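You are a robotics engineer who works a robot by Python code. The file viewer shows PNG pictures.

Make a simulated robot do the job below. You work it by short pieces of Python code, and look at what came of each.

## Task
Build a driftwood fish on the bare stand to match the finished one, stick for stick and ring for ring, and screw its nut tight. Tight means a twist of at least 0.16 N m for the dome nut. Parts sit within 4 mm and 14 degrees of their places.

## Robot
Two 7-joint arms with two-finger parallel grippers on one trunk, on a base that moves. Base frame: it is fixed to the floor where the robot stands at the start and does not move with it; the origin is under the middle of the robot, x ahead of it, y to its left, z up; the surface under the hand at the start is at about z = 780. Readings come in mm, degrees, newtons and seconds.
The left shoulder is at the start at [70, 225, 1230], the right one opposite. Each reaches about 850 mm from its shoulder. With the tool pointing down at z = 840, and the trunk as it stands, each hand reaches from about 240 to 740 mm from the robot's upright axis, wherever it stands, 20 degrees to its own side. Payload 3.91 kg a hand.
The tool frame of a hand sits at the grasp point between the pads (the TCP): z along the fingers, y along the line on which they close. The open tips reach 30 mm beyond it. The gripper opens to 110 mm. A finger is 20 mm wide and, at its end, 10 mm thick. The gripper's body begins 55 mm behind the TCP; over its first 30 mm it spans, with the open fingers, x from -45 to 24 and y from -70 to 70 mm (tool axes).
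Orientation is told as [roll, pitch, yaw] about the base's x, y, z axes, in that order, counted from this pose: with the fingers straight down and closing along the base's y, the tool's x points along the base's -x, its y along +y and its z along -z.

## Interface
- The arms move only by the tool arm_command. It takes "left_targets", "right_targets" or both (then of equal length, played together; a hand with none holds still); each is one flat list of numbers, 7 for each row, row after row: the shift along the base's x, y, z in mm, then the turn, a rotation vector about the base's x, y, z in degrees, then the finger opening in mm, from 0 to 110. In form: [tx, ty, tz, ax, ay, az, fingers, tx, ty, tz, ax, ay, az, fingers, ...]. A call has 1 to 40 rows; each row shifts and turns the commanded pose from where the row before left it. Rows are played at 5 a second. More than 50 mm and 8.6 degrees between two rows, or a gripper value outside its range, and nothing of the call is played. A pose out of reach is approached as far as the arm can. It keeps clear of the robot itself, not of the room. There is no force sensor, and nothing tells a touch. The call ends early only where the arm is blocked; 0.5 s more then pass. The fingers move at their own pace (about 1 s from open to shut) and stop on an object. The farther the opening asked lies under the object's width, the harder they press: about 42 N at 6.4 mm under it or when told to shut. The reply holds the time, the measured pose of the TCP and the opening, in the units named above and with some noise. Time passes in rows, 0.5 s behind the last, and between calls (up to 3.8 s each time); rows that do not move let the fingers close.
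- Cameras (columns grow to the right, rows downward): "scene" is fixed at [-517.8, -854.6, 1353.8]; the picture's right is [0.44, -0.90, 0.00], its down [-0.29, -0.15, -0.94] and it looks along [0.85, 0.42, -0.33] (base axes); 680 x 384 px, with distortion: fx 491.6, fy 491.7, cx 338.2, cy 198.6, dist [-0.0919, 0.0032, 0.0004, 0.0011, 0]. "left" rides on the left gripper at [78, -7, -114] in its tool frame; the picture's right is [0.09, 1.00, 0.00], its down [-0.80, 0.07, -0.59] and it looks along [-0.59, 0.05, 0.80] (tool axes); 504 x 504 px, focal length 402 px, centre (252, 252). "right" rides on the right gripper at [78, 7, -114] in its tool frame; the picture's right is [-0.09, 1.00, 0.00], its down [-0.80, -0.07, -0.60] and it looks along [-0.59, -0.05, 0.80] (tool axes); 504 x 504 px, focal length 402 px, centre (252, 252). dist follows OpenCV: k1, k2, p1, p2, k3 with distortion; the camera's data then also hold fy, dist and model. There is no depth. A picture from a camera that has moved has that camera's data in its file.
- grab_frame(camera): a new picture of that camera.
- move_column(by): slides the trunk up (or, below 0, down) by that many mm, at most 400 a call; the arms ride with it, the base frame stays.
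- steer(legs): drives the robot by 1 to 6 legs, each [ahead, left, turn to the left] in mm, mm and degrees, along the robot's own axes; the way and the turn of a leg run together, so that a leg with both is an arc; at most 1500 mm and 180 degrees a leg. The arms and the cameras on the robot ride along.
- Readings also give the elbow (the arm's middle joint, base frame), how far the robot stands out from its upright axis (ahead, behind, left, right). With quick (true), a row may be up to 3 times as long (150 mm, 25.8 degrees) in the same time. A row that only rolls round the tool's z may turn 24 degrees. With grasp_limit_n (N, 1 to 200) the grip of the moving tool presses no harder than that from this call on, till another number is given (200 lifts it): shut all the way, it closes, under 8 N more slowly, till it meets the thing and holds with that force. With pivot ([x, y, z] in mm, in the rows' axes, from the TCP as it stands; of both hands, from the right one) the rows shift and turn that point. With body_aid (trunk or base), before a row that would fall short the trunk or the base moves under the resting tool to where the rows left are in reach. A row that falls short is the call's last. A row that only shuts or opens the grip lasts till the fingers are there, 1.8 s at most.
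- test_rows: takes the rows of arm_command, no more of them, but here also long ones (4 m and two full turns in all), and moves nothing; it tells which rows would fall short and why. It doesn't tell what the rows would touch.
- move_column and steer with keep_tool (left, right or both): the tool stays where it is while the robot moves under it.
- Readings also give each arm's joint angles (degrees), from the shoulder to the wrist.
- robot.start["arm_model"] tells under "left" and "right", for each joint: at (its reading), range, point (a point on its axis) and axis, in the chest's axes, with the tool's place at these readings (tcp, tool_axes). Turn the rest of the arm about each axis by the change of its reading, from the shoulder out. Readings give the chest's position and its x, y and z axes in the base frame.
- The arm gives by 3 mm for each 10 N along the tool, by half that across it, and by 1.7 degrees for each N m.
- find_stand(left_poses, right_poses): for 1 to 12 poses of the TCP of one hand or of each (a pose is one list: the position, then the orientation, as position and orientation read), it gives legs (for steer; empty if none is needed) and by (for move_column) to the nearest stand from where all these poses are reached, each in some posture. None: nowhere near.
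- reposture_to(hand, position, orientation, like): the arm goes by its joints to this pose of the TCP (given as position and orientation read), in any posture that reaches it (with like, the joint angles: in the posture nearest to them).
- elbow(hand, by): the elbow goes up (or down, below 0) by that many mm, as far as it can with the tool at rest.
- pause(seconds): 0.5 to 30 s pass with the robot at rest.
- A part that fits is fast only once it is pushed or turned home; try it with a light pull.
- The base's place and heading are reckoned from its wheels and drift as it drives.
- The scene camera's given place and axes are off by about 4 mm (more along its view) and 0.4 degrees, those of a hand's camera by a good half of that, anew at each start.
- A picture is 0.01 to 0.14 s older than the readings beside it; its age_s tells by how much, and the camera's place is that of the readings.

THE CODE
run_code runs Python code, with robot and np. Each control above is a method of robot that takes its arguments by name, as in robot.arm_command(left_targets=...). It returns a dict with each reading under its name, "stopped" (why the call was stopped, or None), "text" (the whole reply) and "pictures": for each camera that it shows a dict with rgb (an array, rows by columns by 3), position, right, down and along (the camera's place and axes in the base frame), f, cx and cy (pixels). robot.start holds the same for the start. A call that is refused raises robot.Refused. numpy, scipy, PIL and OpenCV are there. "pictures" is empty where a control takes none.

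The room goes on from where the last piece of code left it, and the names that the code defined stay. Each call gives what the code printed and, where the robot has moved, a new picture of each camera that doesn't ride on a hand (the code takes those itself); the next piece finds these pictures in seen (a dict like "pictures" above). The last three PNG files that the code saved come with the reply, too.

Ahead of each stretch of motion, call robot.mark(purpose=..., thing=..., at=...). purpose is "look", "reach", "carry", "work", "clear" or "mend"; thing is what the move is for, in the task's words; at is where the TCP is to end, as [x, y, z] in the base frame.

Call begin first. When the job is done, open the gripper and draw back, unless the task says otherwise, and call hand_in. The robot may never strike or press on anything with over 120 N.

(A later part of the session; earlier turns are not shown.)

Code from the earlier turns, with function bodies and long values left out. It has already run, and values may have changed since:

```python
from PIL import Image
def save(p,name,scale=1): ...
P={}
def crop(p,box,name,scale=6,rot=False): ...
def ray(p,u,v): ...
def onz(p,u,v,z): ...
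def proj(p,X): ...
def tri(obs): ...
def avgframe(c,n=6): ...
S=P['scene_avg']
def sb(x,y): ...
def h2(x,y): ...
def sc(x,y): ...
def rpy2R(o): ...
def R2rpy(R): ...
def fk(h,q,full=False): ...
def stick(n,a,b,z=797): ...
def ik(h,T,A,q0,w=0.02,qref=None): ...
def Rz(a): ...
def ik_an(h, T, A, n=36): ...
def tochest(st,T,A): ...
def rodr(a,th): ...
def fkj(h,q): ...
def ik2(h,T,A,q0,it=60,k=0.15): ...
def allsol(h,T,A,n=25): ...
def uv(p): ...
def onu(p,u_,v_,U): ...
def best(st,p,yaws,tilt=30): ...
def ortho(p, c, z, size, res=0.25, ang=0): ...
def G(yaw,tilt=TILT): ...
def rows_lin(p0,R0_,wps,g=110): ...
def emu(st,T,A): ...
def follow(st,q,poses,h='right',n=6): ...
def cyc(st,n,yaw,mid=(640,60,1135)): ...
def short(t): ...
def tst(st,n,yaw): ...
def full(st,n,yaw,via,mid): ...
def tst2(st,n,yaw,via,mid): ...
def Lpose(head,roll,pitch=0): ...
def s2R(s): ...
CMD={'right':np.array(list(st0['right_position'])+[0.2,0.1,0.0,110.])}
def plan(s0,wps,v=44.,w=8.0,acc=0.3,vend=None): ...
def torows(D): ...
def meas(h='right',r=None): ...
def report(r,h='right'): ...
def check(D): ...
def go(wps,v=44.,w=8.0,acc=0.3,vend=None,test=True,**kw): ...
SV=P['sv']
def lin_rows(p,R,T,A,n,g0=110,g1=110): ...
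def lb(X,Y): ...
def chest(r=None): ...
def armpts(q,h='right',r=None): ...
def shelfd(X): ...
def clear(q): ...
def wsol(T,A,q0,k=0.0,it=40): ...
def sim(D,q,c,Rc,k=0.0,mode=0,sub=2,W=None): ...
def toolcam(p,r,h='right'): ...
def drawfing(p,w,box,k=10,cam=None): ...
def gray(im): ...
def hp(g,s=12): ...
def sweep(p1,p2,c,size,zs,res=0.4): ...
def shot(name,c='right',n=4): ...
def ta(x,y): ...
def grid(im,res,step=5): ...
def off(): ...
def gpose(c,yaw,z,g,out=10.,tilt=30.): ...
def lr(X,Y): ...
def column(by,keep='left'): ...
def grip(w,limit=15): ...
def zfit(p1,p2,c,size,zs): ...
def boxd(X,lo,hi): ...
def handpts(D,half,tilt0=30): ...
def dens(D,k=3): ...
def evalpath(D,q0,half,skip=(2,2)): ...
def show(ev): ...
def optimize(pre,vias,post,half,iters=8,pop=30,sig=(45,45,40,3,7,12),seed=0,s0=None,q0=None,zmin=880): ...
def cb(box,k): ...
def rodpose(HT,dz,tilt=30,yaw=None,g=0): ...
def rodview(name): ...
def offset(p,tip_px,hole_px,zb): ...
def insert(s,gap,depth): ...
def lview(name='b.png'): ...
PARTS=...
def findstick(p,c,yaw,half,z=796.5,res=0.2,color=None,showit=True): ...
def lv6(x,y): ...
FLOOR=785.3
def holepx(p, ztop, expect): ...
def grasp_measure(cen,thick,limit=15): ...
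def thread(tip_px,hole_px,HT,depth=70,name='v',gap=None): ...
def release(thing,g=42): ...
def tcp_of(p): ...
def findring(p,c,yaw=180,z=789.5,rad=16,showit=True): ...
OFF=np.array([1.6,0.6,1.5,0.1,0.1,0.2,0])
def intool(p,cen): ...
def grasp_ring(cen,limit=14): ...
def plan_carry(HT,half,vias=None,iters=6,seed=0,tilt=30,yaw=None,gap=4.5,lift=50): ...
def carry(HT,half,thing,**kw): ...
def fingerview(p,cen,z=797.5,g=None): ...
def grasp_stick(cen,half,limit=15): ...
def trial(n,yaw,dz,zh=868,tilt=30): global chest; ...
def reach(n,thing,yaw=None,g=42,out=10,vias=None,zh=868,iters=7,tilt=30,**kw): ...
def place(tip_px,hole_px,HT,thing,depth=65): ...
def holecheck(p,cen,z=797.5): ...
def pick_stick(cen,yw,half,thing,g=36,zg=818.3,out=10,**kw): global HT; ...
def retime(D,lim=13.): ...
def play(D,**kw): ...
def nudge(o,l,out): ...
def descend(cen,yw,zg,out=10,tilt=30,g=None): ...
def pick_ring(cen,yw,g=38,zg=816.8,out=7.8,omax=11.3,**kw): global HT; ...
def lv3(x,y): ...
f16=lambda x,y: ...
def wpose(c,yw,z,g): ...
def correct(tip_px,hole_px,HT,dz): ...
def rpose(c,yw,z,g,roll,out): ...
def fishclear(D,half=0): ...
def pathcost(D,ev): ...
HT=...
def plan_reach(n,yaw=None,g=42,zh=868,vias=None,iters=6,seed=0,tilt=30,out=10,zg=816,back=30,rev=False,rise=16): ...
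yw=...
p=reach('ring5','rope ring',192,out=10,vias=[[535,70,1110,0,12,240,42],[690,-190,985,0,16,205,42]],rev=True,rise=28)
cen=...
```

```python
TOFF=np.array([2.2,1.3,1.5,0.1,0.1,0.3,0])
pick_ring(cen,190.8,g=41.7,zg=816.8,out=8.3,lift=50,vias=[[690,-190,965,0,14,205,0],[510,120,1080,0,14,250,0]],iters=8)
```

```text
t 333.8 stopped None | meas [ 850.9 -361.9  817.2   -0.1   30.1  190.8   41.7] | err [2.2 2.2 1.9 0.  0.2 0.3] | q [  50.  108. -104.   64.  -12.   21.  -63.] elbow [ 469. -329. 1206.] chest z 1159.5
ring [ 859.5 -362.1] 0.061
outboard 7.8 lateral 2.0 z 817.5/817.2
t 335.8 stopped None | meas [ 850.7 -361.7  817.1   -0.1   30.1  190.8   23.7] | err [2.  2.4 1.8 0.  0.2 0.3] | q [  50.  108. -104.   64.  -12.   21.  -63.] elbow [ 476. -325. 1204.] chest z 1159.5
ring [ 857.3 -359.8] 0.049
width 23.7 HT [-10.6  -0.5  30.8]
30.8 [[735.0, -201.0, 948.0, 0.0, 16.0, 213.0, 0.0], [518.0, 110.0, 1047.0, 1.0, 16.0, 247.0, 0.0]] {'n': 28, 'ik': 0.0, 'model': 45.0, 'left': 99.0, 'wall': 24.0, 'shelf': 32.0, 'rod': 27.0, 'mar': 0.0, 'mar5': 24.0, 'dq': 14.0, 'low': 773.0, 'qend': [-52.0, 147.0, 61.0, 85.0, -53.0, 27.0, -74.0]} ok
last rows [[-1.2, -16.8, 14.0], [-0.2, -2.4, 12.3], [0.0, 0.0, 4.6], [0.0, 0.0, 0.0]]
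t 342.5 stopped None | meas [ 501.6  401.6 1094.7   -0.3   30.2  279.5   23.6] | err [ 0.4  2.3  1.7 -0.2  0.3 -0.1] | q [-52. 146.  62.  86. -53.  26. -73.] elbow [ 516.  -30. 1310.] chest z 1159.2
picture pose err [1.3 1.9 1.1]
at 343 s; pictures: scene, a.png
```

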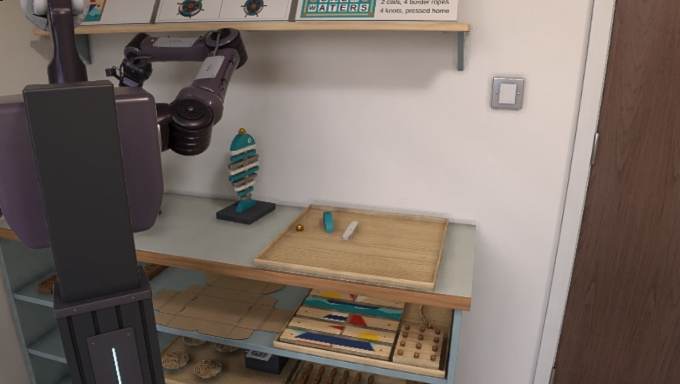

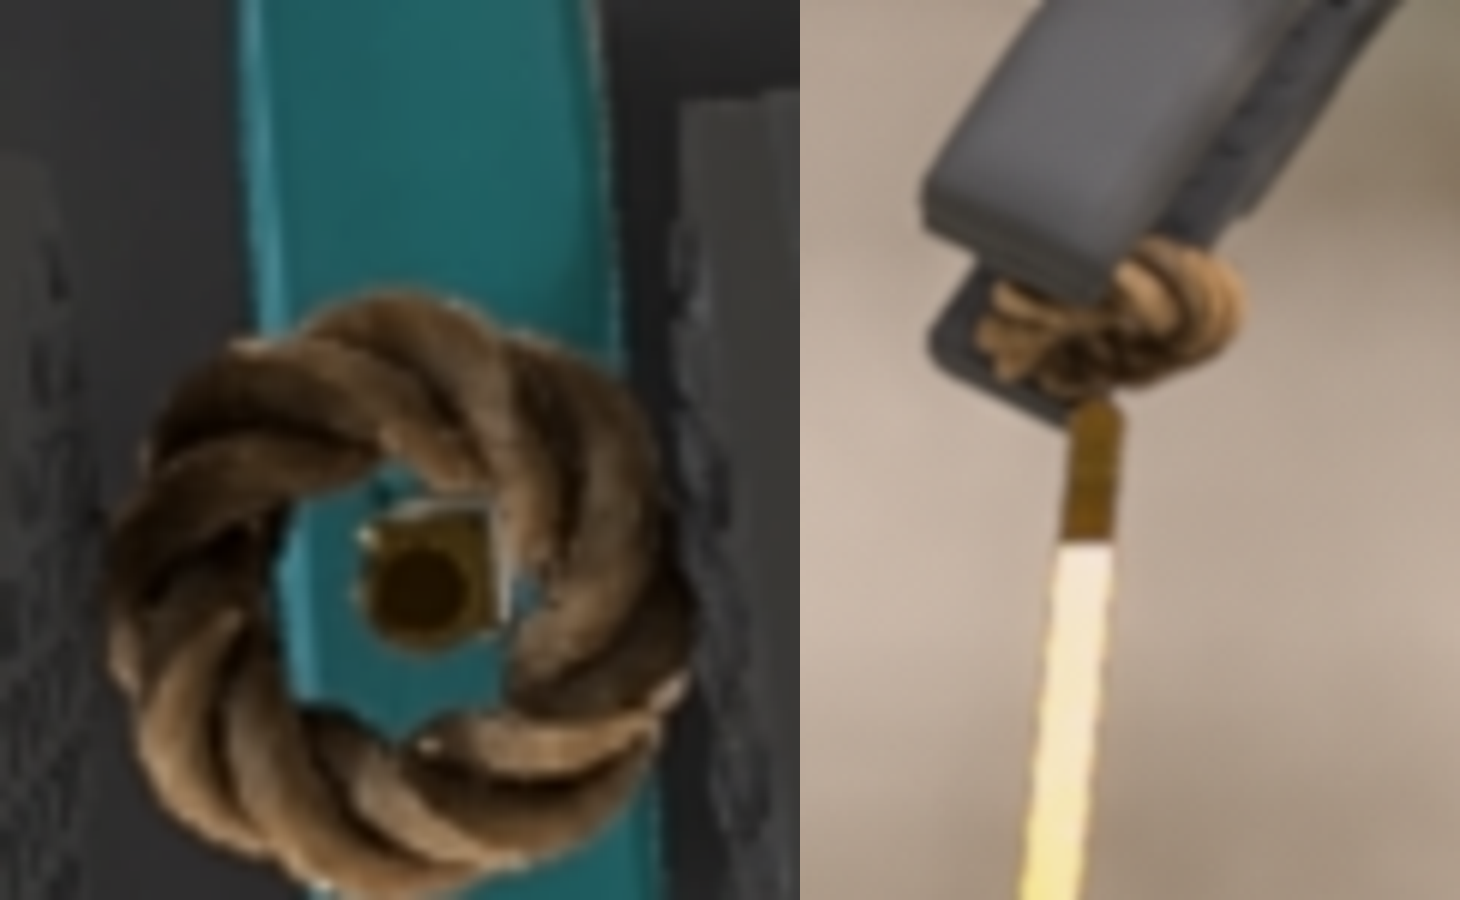

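```python
place((420,589),(406,597),HT,'rope ring',depth=68)
```

```text
tip [ 501.8  406.  1057. ] corr [ 0.3  0.1 -0. ] gap 4.8
t 345.0 stopped None | meas [ 502.7  401.2 1021.2   -0.3   30.2  279.5   23.6] | err [ 1.2  1.7  1.  -0.2  0.3 -0.1] | q [-58. 144.  60.  90. -47.  19. -73.] elbow [ 531.  -24. 1284.] chest z 1159.5
t 345.7 stopped None | meas [ 502.9  401.1 1021.4   -0.3   30.3  280.    42.3] | err [ 1.4  1.6  1.2 -0.2  0.4  0.4] | q [-58. 144.  59.  90. -47.  20. -74.] elbow [ 531.  -24. 1284.] chest z 1159.5
at 346 s; pictures: scene, a.png
```

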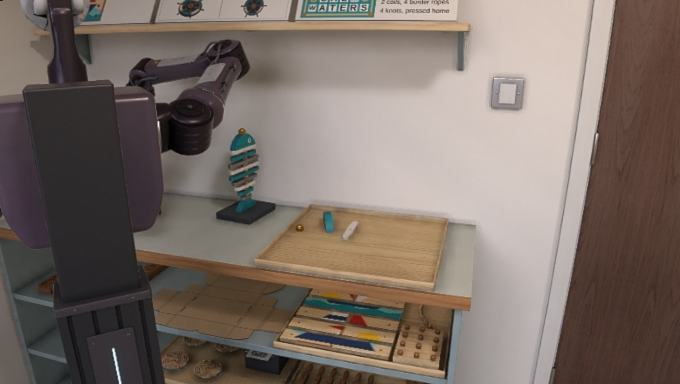

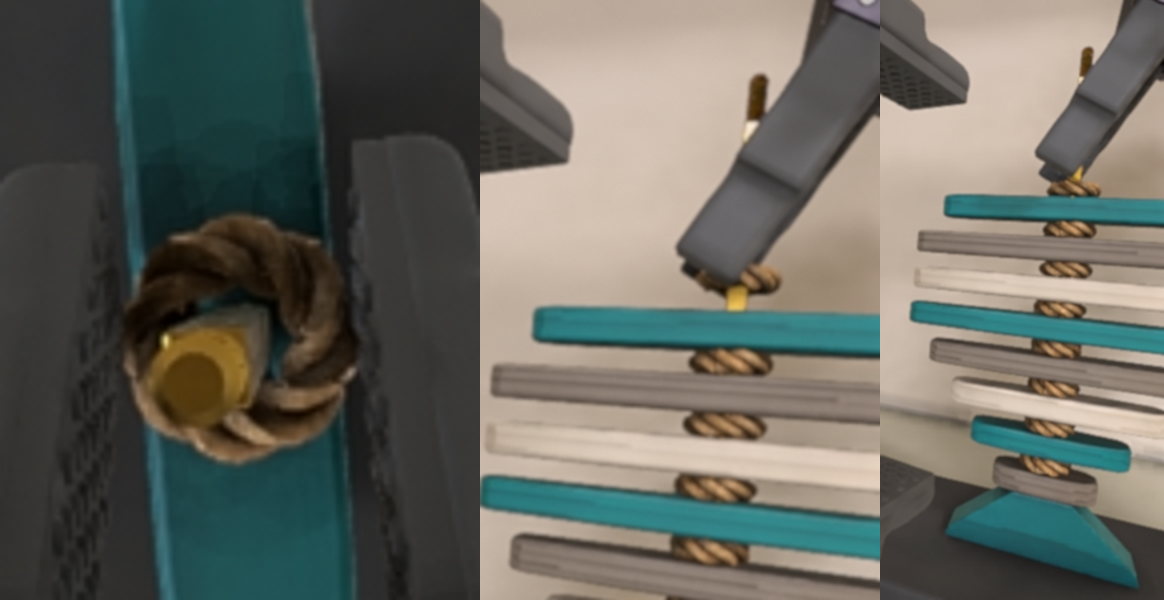

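```python
STACK=989.
PARTS['white_M']=((704,-298),190.5,63)
p=reach('white_M','mid-length white stick',vias=[[535,70,1110,0,12,240,42],[650,-160,985,0,16,200,42]],rev=True,rise=24,zh=872)
if p: cen,yw=findstick(p,PARTS['white_M'][0],190.5,63,z=797);save(p,'b.png',1.5);P['wm']=p
```

```text
white_M 190.5 29.9 [[513.0, 169.0, 1126.0, -1.0, 12.0, 259.0], [608.0, -127.0, 1017.0, -0.0, 18.0, 197.0]] {'n': 23, 'ik': 0.0, 'model': 71.0, 'wall': 166.0, 'shelf': 41.0, 'rod': 37.0, 'dq': 14.0} fish 26 grasp q [  58.  131. -110.  106.  -14.   -2.  -69.] ok
and back: ok
t 351.3 stopped None | meas [ 693.3 -299.8  870.9   -0.4   30.1  189.9   42.3] | err [ 1.3  1.3  0.4 -0.3  0.2 -0.3] | q [  70.  141. -101.  110.  -33.   -1.  -74.] elbow [ 317. -395. 1234.] chest z 1160.0
hole [ 707.1 -295.7] yaw 189.6 mid-line off -0.9 width 23.0 60
at 351 s; pictures: scene, a.png, b.png
```

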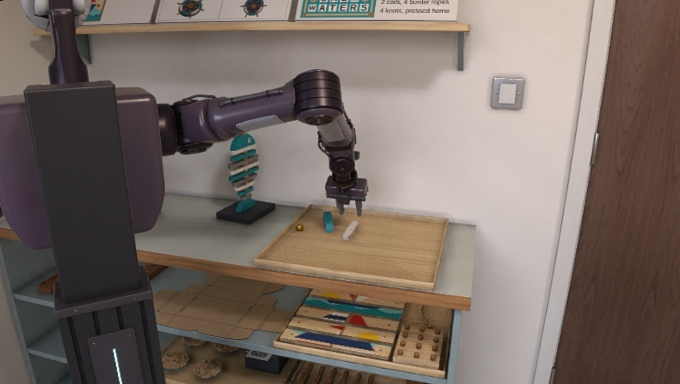

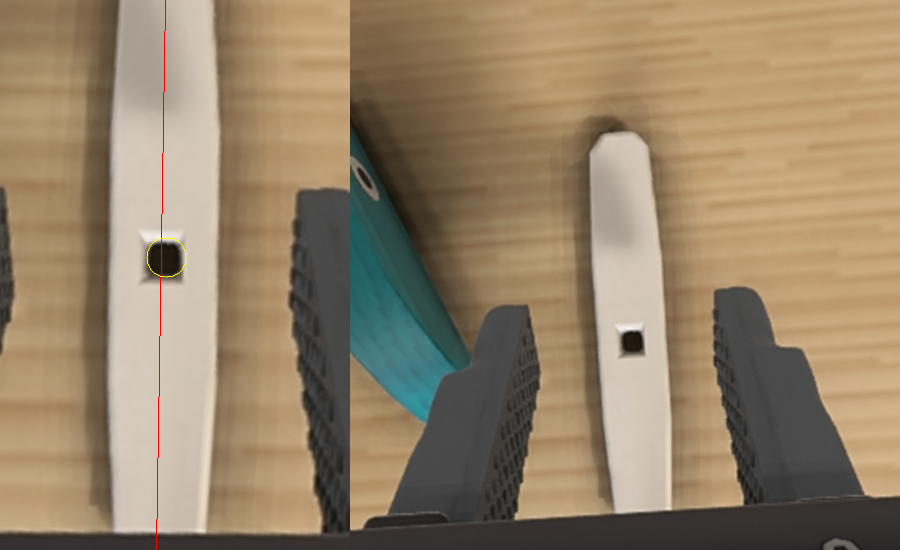

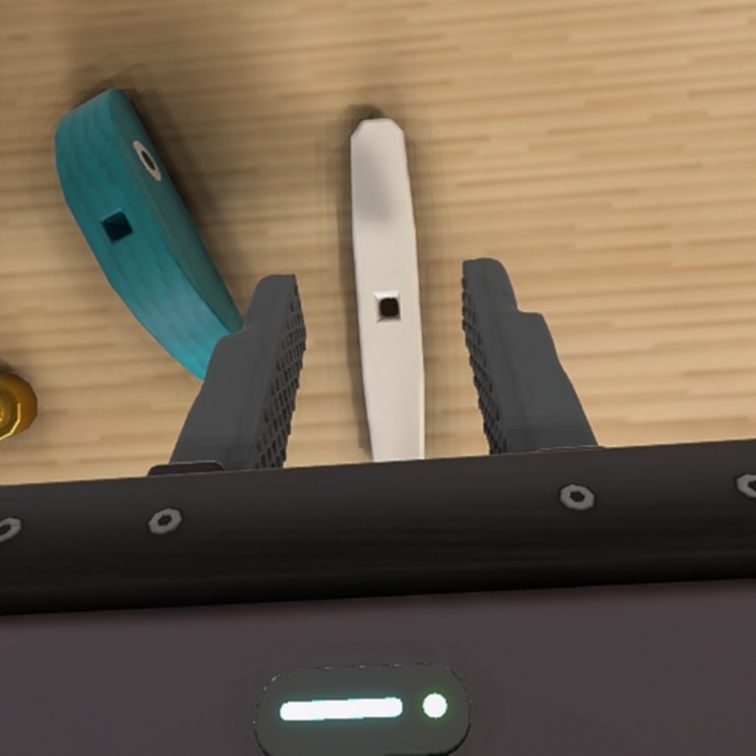

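```python
f15=lambda x,y:(x/1.5-.5,y/1.5-.5)
hh=tri([(P['wm'],*f15(118,227)),(SV,*h2(205,383))]);print('head hole (rough)',hh)
crop(S,(305,200,350,240),'b.png',16)
pick_stick(cen,yw,63,'mid-length white stick',g=36,zg=818,lift=62,vias=[[630,-150,975,0,16,205,0],[510,120,1085,0,16,250,0]],iters=8)
```

```text
head hole (rough) (array([ 722.61639836, -205.32063087,  816.77780595]), [array([-3.8,  1. ]), array([ 2.2, -0.4])])
t 352.9 stopped None | meas [ 697.1 -295.9  818.2    0.2   30.   189.7   36.5] | err [2.  2.8 1.7 0.3 0.1 0.4] | q [  74.  135. -111.  106.  -26.   -5.  -76.] elbow [ 341. -400. 1209.] chest z 1160.9
outboard 9.3 lateral 1.7 z 817.5/818.2
hole [ 706.5 -294.9] -1.83
t 354.8 stopped None | meas [ 696.  -297.   818.5    0.1   30.   189.7   21.7] | err [0.9 1.7 2.  0.2 0.1 0.4] | q [  74.  135. -111.  106.  -26.   -5.  -76.] elbow [ 341. -399. 1211.] chest z 1160.9
width 21.7 HT [-8.5 -0.  33.3] contrast -1.87
27.7 [[607.0, -177.0, 993.0, -0.0, 12.0, 210.0, 0.0], [522.0, 123.0, 1086.0, 5.0, 10.0, 260.0, 0.0]] {'n': 26, 'ik': 0.0, 'model': 47.0, 'left': 100.0, 'wall': 118.0, 'shelf': 33.0, 'rod': 13.0, 'mar': 0.0, 'mar5': 13.0, 'dq': 14.0, 'low': 774.0, 'qend': [-51.0, 147.0, 59.0, 85.0, -51.0, 28.0, -72.0]} ok
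last rows [[-1.1, -15.6, 13.9], [-0.1, -1.8, 12.1], [0.0, 0.0, 4.4], [0.0, 0.0, 0.0]]
t 361.0 stopped None | meas [ 500.5  396.9 1095.2   -0.2   30.   279.7   21.7] | err [-0.8  0.6  1.1 -0.1  0.1  0.1] | q [-49. 146.  58.  87. -50.  29. -71.] elbow [ 509.  -33. 1319.] chest z 1158.1
picture pose err [1.  1.6 1.3]
at 361 s; pictures: scene, b.png, a.png
```

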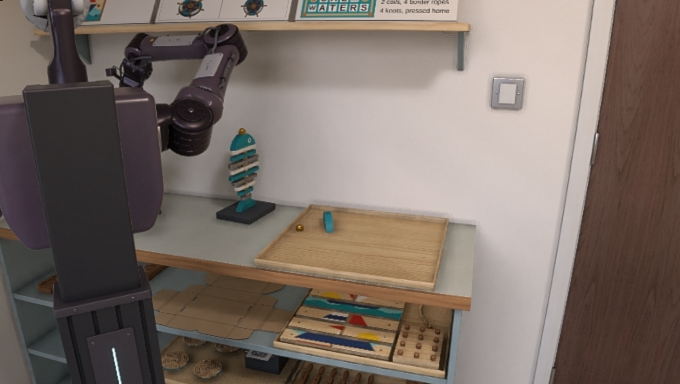

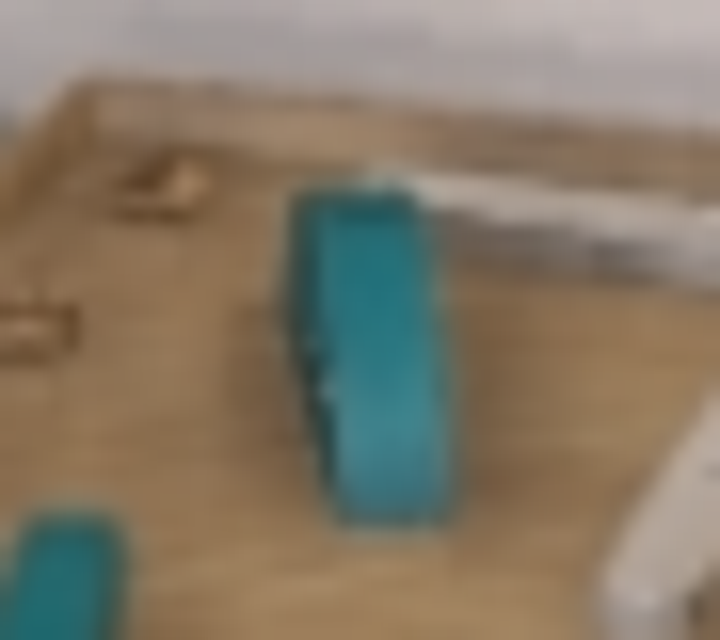

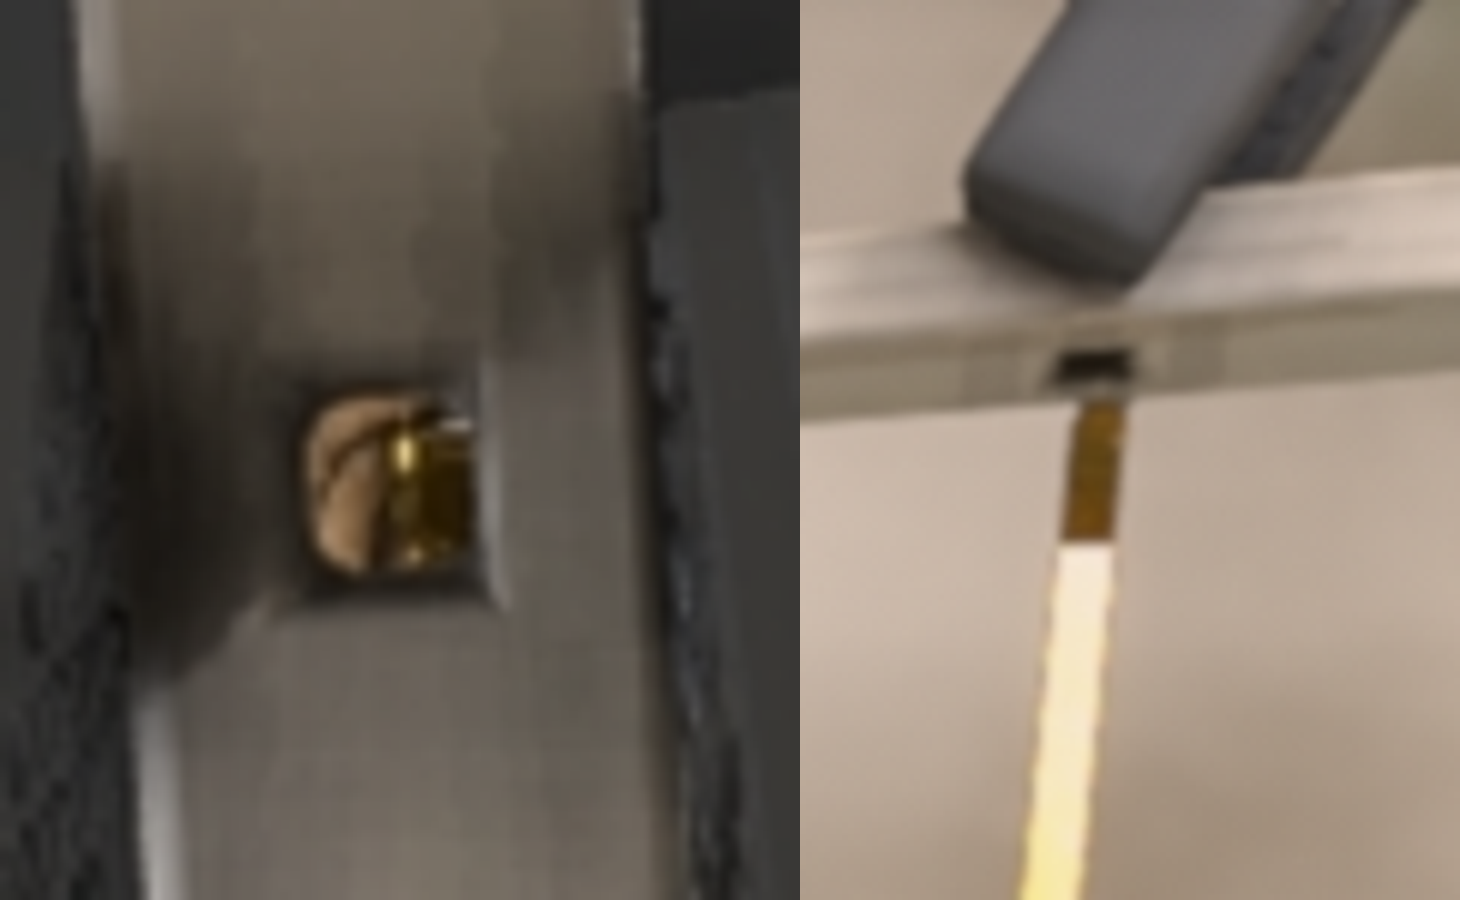

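```python
place((458,500),(412,488),HT,'mid-length white stick',depth=63)
```

```text
tip [ 502.8  406.3 1057. ] corr [ 1.8 -0.4 -0. ] gap 4.1
t 363.3 stopped None | meas [ 503.5  397.3 1030.2   -0.4   29.9  279.8   21.7] | err [ 0.5  1.5  2.7 -0.3  0.   0.2] | q [-55. 144.  56.  90. -45.  22. -72.] elbow [ 524.  -29. 1296.] chest z 1160.6
t 364.1 stopped None | meas [ 505.8  398.6 1028.8    0.2   30.   280.    41.6] | err [2.8 2.8 1.3 0.3 0.1 0.4] | q [-55. 144.  56.  91. -45.  21. -72.] elbow [ 524.  -31. 1296.] chest z 1161.3
at 364 s; pictures: scene, a.png
```

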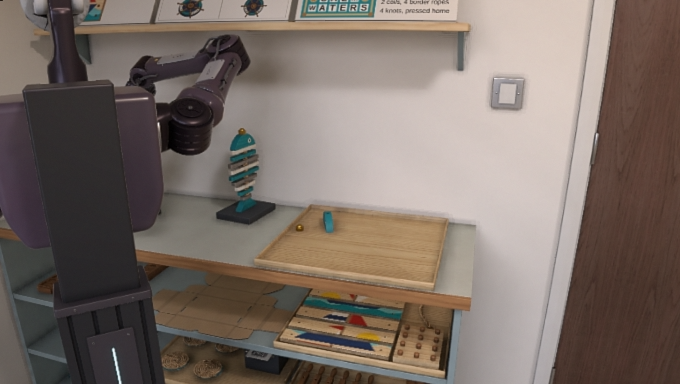

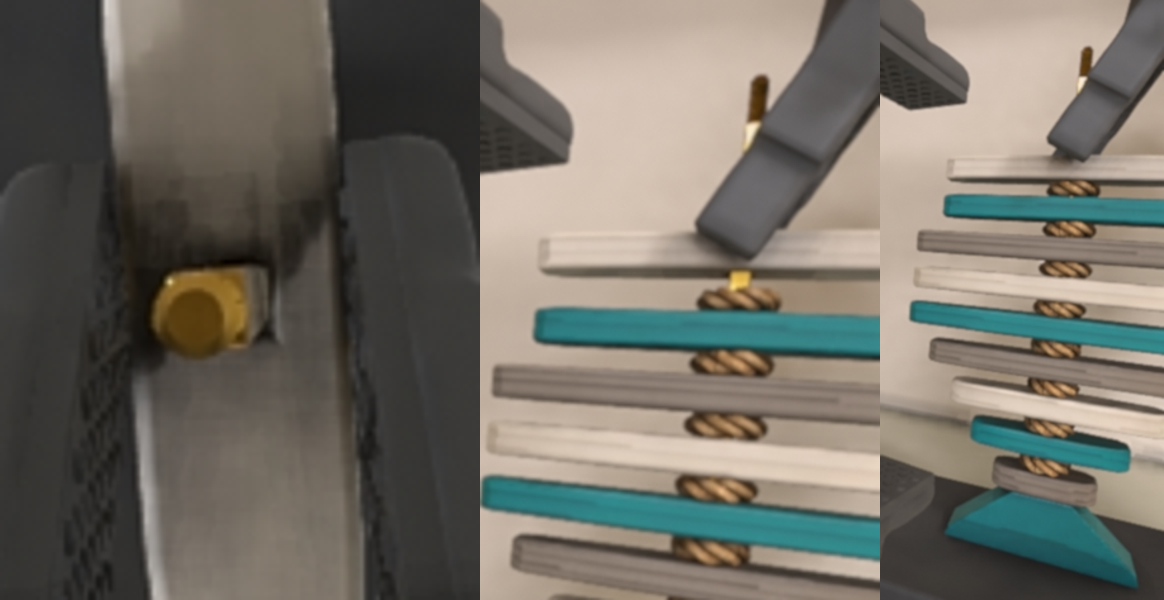

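```python
STACK=1001.
PARTS['head']=((727,-205),213,56)
p=reach('head','head of the fish',vias=[[530,90,1115,0,12,250,42],[640,-100,1000,0,16,220,42]],rev=True,rise=26,zh=888,zg=823)
if p:
    save(p,'b.png',1.5)
    Image.fromarray(grid(ortho(p,PARTS['head'][0],829,(70,120),0.13,33)[0],0.13)).save('a.png')
```

```text
head 213 28.3 [[505.0, 183.0, 1096.0, 2.0, 11.0, 271.0], [607.0, -104.0, 978.0, -0.0, 11.0, 202.0]] {'n': 22, 'ik': 0.0, 'model': 61.0, 'wall': 119.0, 'shelf': 52.0, 'rod': 41.0, 'dq': 13.0} fish 21 grasp q [ 47. 123. -99. 105. -10.   6. -78.] ok
and back: ok
t 369.0 stopped None | meas [ 718.5 -210.4  887.9    0.    30.1  213.1   41.6] | err [2.1 1.3 1.4 0.1 0.2 0.4] | q [ 52. 132. -90. 110. -23.  10. -80.] elbow [ 377. -366. 1274.] chest z 1159.1
at 369 s; pictures: scene, b.png, a.png
```

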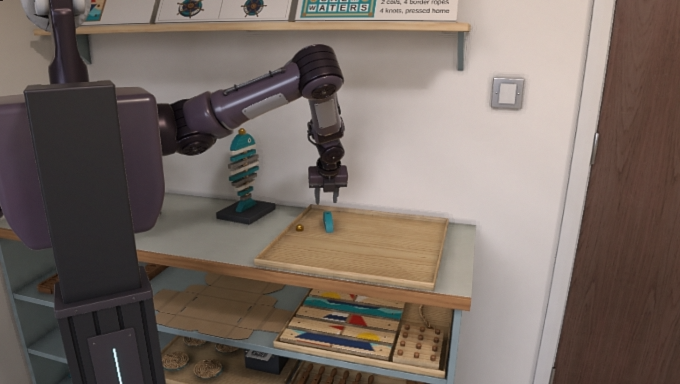

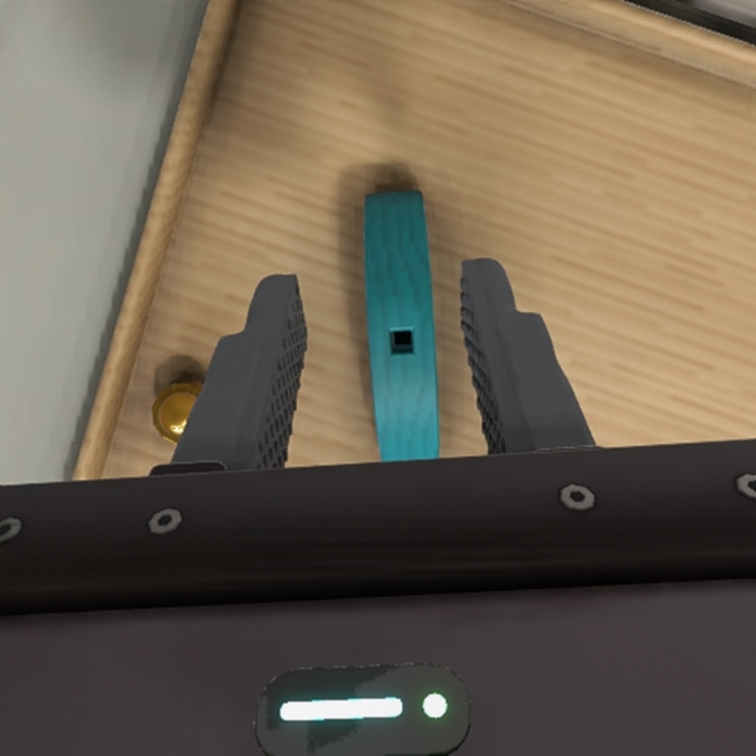

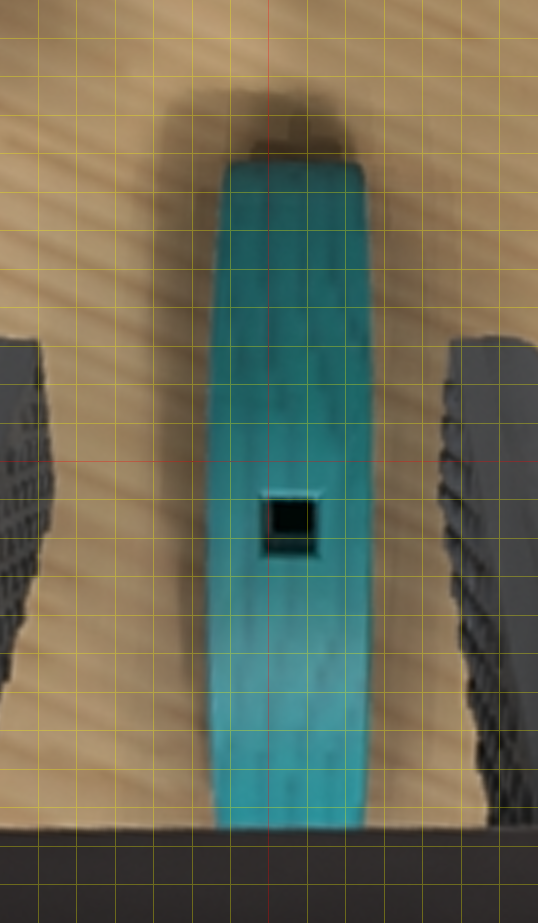

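```python
im,bk=ortho(p,PARTS['head'][0],829,(70,120),0.13,33);cen=bk(290,525);print(cen)
r=descend(cen,212.6,824,out=10.3,g=41.6)
p=shot('g');c2,sc_=holecheck(p,cen,829);o,l=intool(p,c2);print(c2,sc_)
if sc_<-0.3 and abs(o-10)<4 and abs(l)<4 and abs(meas()[2]-824)<2.8:
    grip(0,18);p=shot('c');m=meas();T=tcp_of(p);c3,_=holecheck(p,c2,829)
    HT=s2R(CMD['right']+OFF).T@(np.r_[c3,FLOOR]-np.r_[T[:2],(T[2]+m[2])/2]);print(HT.round(1),m[6]);HT[1]=0
    if 19<m[6]<24: carry(HT,56,'head',lift=45,vias=[[620,-100,975,0,16,225,0],[510,120,1085,0,16,255,0]],iters=8)
else: save(p,'a.png',1.5)
```

```text
[ 721.54452698 -211.87548101]
t 371.4 stopped None | meas [ 712.5 -216.8  823.1   -0.1   29.9  212.5   41.6] | err [1.8 1.9 0.6 0.  0.  0.2] | q [  53.  126. -101.  106.  -14.    5.  -81.] elbow [ 403. -362. 1253.] chest z 1159.1
outboard 10.6 lateral 3.2 z 822.4/823.1
[ 723.2020118  -213.54663153] -1.7332218
t 373.0 stopped None | meas [ 712.4 -217.2  822.8   -0.1   30.1  212.5   22.1] | err [1.7 1.5 0.3 0.  0.2 0.2] | q [  53.  126. -101.  106.  -14.    6.  -81.] elbow [ 405. -362. 1250.] chest z 1159.1
[-9.7  0.9 38.1] 22.1
25.8 [[564.0, -36.0, 997.0, -0.0, 10.0, 243.0, 0.0], [498.0, 191.0, 1064.0, -0.0, 12.0, 265.0, 0.0]] {'n': 24, 'ik': 0.0, 'model': 54.0, 'left': 103.0, 'wall': 100.0, 'shelf': 33.0, 'rod': 16.0, 'mar': 0.0, 'mar5': 24.0, 'dq': 14.0, 'low': 780.0, 'qend': [-49.0, 147.0, 58.0, 86.0, -51.0, 29.0, -72.0]} ok
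last rows [[-1.1, -15.9, 13.9], [-0.1, -1.9, 12.2], [0.0, 0.0, 4.3], [0.0, 0.0, 0.0]]
t 378.8 stopped None | meas [ 504.4  398.  1099.9   -0.2   30.   279.6   21.6] | err [ 2.9  3.1  1.1 -0.1  0.1  0. ] | q [-50. 146.  60.  86. -53.  28. -73.] elbow [ 513.  -30. 1318.] chest z 1159.4
picture pose err [3.  2.4 0.2]
at 379 s; pictures: scene, a.png
```

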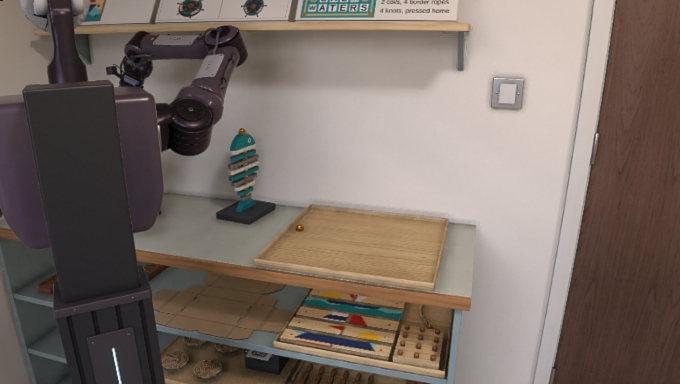

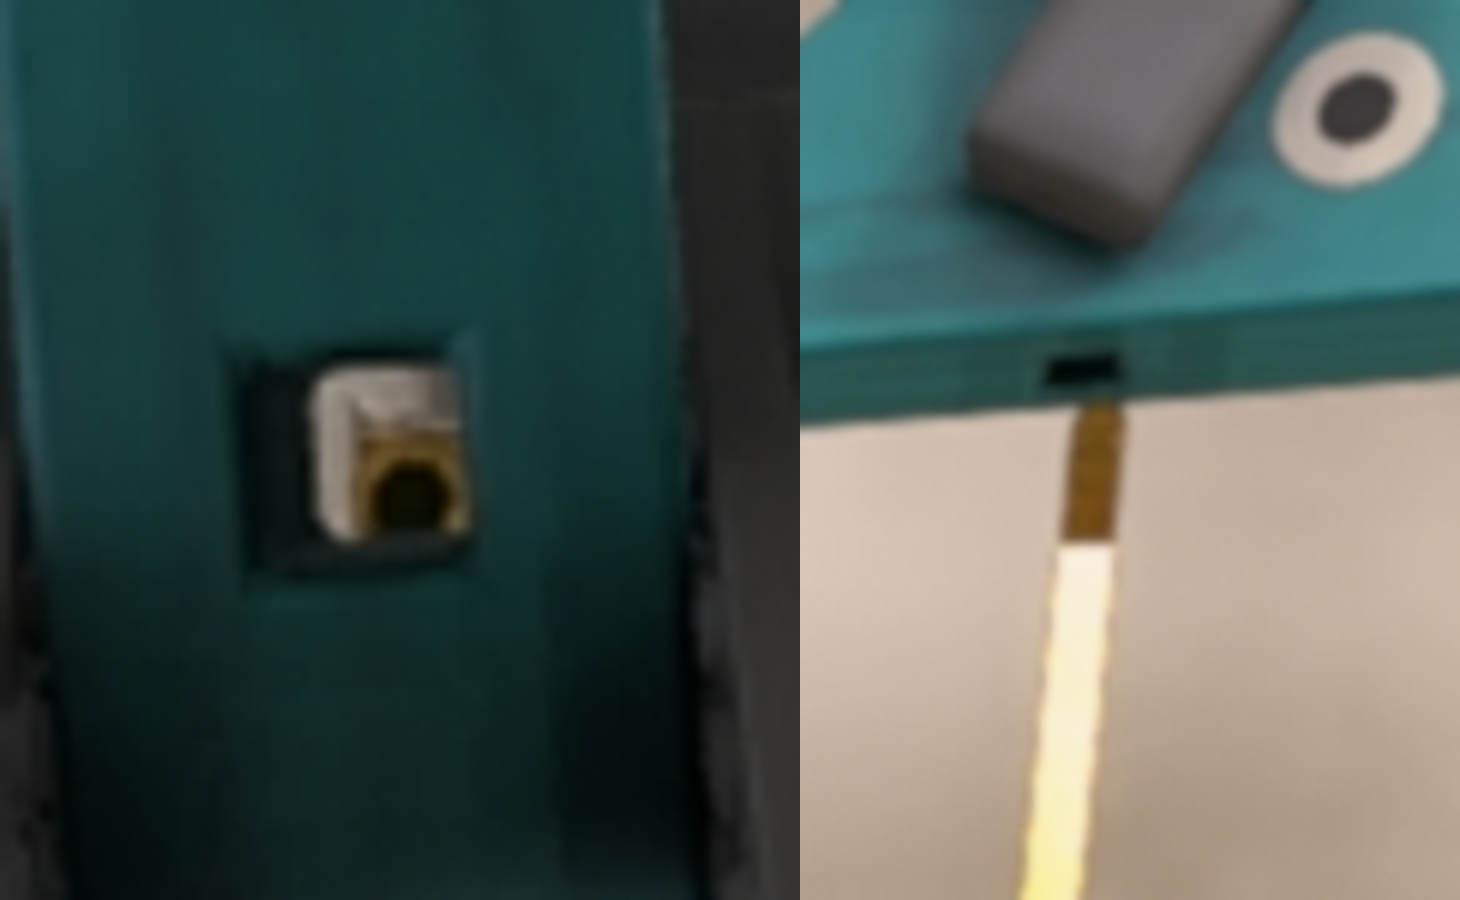

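```python
place((411,498),(386,470),HT,'head',depth=54.5)
q=P['lv'];Image.fromarray(np.rot90(q['rgb'].astype(np.uint8),-1)[30:170,364:504]).resize((840,840),Image.BICUBIC).save('b.png')
```

```text
tip [ 502.9  405.6 1057. ] corr [ 0.9 -1.2 -0. ] gap 4.1
t 381.3 stopped None | meas [ 503.1  395.2 1042.2   -0.3   30.   279.6   21.6] | err [ 0.7  1.5  1.9 -0.2  0.1  0. ] | q [-54. 144.  58.  90. -47.  22. -72.] elbow [ 526.  -32. 1299.] chest z 1159.4
t 382.0 stopped None | meas [ 503.2  395.  1042.5   -0.3   30.   279.6   42. ] | err [ 0.8  1.3  2.2 -0.2  0.1  0. ] | q [-54. 144.  58.  90. -47.  22. -72.] elbow [ 522.  -34. 1296.] chest z 1159.4
at 382 s; pictures: scene, a.png, b.png
```

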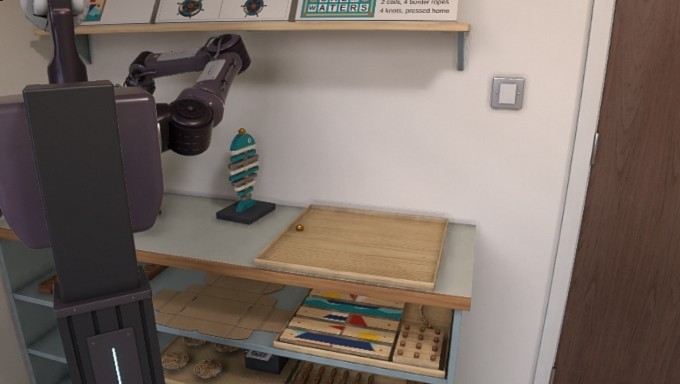

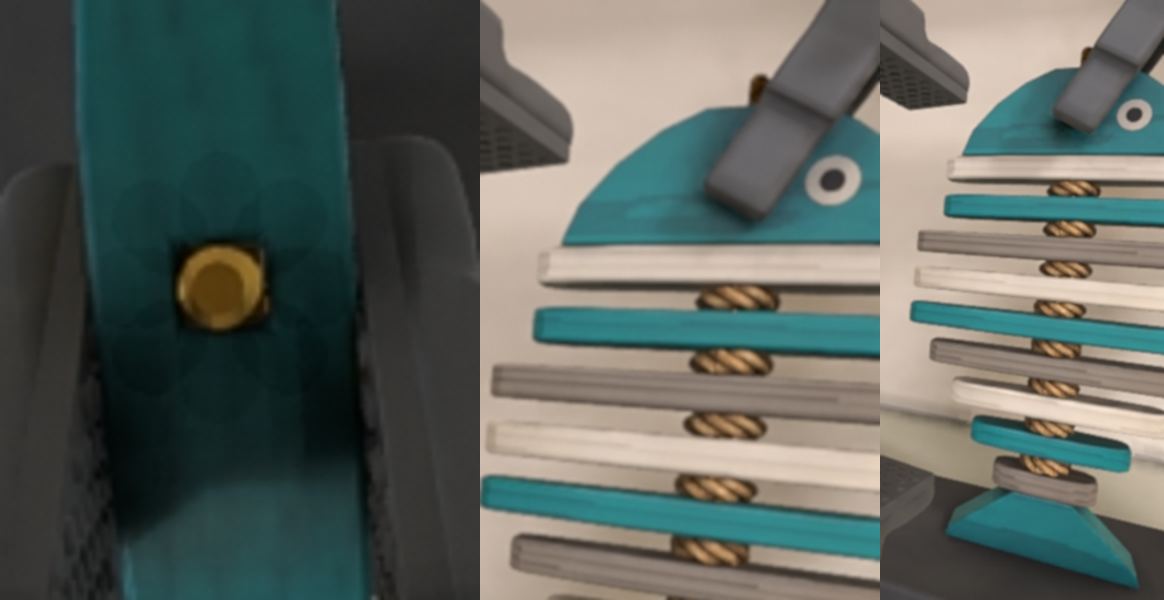

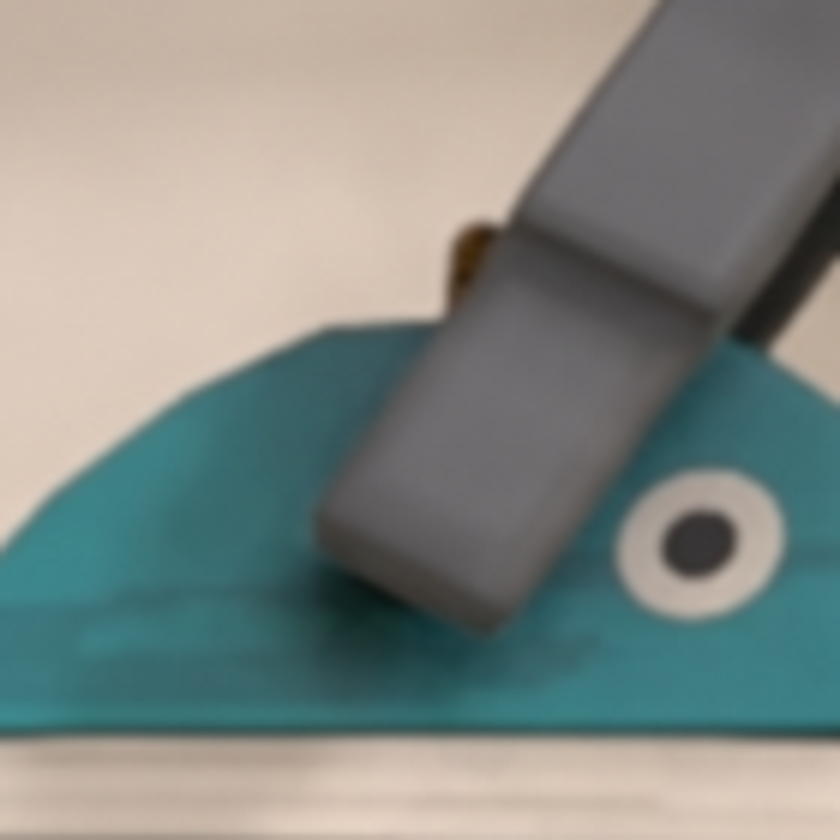

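```python
import inspect
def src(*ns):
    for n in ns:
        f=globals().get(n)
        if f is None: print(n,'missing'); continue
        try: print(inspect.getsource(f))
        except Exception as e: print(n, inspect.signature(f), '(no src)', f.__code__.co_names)
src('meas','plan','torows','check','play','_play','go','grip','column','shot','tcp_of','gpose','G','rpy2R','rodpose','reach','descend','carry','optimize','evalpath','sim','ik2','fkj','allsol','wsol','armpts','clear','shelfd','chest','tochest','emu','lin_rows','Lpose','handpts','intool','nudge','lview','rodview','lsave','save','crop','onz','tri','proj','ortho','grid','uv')
print(CMD, list(P.keys()))
```

```text
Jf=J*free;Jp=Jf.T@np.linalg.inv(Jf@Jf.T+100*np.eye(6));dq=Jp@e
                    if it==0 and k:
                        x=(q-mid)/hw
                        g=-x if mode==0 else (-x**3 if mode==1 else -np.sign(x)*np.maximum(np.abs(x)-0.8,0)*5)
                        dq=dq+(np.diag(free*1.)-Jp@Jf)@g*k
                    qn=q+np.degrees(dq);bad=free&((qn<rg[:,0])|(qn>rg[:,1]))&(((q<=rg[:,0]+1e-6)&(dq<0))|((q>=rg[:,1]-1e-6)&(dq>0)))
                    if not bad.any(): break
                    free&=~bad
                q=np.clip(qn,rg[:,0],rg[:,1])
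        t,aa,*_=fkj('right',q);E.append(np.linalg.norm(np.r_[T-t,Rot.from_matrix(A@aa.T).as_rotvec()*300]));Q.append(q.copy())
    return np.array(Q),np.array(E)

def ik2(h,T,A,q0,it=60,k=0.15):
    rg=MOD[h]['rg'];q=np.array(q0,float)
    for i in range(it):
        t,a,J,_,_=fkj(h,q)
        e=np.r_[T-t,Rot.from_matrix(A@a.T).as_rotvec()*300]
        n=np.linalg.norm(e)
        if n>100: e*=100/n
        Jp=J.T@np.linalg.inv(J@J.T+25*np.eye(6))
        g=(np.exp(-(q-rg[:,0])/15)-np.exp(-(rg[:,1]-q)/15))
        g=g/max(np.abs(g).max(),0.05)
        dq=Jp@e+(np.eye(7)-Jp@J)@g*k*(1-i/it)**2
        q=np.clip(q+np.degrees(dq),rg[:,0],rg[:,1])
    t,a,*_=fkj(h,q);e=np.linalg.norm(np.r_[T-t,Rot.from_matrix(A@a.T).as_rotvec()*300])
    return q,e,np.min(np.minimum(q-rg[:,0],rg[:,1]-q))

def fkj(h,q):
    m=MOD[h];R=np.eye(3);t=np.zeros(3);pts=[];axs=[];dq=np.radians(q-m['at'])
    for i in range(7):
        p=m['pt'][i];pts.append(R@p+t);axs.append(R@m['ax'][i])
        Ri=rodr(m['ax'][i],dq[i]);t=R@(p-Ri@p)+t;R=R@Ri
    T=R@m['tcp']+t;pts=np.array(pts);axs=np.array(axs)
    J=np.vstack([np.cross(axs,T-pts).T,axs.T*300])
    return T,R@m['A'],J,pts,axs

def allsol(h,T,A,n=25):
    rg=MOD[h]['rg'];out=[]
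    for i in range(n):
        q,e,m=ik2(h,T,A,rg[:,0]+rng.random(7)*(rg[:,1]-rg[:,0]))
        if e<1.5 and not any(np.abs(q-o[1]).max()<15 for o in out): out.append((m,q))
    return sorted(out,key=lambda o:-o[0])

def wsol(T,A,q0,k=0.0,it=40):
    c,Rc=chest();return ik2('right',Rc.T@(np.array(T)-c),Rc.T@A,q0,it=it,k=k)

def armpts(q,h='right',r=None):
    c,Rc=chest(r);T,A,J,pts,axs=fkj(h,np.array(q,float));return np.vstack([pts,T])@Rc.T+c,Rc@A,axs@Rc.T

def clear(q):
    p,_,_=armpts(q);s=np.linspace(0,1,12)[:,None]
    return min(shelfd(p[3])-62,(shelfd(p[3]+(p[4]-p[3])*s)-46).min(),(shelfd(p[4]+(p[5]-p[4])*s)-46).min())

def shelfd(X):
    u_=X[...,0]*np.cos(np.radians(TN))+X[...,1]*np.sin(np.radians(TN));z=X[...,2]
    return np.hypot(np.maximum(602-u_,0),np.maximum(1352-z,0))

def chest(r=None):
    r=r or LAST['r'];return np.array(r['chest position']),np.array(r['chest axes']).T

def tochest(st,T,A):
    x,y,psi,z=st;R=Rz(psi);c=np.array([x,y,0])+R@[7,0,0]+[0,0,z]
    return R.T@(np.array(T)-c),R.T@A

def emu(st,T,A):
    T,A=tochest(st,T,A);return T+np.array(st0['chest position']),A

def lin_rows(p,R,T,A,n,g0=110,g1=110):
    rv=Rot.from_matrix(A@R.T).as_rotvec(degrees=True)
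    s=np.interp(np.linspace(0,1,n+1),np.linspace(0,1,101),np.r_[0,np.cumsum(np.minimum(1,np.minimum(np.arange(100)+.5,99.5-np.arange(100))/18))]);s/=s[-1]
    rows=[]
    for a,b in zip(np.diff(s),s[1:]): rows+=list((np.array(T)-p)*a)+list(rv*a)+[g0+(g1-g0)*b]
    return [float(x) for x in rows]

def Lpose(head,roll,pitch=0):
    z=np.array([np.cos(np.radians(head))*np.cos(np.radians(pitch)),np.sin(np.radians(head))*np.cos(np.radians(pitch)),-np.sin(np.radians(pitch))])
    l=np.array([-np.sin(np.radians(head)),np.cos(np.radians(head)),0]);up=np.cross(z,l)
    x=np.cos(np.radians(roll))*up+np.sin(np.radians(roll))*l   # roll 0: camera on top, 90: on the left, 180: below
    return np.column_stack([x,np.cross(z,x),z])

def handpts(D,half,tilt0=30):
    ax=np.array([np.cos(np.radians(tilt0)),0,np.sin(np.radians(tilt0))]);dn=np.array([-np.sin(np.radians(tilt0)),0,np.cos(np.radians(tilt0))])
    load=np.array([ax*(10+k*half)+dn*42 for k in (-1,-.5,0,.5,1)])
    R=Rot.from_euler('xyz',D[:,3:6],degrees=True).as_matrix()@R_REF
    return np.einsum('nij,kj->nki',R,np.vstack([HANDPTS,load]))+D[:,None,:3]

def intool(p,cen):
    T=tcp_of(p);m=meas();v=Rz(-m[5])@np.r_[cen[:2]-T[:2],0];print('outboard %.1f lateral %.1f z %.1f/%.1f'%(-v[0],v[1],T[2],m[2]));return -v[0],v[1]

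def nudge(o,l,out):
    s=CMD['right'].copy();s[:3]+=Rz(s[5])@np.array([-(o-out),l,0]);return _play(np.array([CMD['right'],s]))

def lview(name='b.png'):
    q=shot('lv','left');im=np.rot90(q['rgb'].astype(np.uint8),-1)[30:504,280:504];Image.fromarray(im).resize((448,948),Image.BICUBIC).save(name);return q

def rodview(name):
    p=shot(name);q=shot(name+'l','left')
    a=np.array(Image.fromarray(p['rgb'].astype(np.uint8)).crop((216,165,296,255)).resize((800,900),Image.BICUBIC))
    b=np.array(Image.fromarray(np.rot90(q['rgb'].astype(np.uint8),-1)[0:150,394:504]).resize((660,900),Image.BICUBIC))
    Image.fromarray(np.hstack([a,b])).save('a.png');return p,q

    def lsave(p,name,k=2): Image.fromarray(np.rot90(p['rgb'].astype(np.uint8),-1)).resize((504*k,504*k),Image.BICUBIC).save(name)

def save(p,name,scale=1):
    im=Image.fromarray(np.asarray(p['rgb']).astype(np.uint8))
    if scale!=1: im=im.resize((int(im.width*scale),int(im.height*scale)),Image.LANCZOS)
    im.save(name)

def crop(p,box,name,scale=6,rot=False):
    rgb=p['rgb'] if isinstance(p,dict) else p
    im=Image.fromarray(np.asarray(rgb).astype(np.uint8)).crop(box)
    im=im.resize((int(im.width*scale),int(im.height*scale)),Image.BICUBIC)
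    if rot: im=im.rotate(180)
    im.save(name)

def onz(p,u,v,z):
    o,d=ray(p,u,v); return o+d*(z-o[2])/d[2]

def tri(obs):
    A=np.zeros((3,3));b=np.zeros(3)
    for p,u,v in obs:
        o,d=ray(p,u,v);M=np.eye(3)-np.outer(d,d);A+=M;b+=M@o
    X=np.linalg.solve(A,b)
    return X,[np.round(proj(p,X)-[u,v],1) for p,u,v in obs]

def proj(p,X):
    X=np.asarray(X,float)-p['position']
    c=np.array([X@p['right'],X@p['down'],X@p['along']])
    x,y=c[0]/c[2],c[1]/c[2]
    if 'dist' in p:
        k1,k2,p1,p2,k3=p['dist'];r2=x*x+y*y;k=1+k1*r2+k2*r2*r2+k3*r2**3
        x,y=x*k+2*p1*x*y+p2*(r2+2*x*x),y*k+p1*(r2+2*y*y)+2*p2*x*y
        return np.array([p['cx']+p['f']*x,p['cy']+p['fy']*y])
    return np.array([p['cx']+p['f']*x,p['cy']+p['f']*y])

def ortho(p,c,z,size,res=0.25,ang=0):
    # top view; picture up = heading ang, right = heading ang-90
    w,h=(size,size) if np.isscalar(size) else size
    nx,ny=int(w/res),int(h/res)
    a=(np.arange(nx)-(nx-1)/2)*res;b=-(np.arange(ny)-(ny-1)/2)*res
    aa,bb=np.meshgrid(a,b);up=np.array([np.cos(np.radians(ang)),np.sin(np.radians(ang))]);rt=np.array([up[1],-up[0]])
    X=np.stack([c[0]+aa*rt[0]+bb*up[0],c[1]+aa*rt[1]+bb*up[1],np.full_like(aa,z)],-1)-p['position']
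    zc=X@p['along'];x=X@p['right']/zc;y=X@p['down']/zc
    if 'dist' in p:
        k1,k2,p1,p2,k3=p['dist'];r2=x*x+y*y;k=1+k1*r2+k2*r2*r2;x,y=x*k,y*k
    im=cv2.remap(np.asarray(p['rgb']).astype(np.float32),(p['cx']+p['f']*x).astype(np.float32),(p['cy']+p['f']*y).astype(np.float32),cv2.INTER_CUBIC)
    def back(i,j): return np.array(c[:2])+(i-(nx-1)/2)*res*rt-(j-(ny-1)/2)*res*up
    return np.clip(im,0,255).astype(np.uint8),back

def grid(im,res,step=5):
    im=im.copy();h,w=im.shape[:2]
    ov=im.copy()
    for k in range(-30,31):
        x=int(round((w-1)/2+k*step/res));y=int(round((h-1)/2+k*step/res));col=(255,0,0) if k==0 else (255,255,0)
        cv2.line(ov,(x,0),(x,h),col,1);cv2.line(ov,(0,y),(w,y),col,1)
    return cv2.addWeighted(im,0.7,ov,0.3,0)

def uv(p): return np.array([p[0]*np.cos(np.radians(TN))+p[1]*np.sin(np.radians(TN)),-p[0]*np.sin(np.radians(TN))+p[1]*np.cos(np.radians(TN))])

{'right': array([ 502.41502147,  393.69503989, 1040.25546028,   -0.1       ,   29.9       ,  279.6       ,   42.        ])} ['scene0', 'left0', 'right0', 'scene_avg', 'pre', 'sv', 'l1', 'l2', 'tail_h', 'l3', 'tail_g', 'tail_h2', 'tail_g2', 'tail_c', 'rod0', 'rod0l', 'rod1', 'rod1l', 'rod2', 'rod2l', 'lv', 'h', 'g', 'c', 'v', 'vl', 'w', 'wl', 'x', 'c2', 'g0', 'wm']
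at 382 s; pictures: none, as the robot has not moved
```

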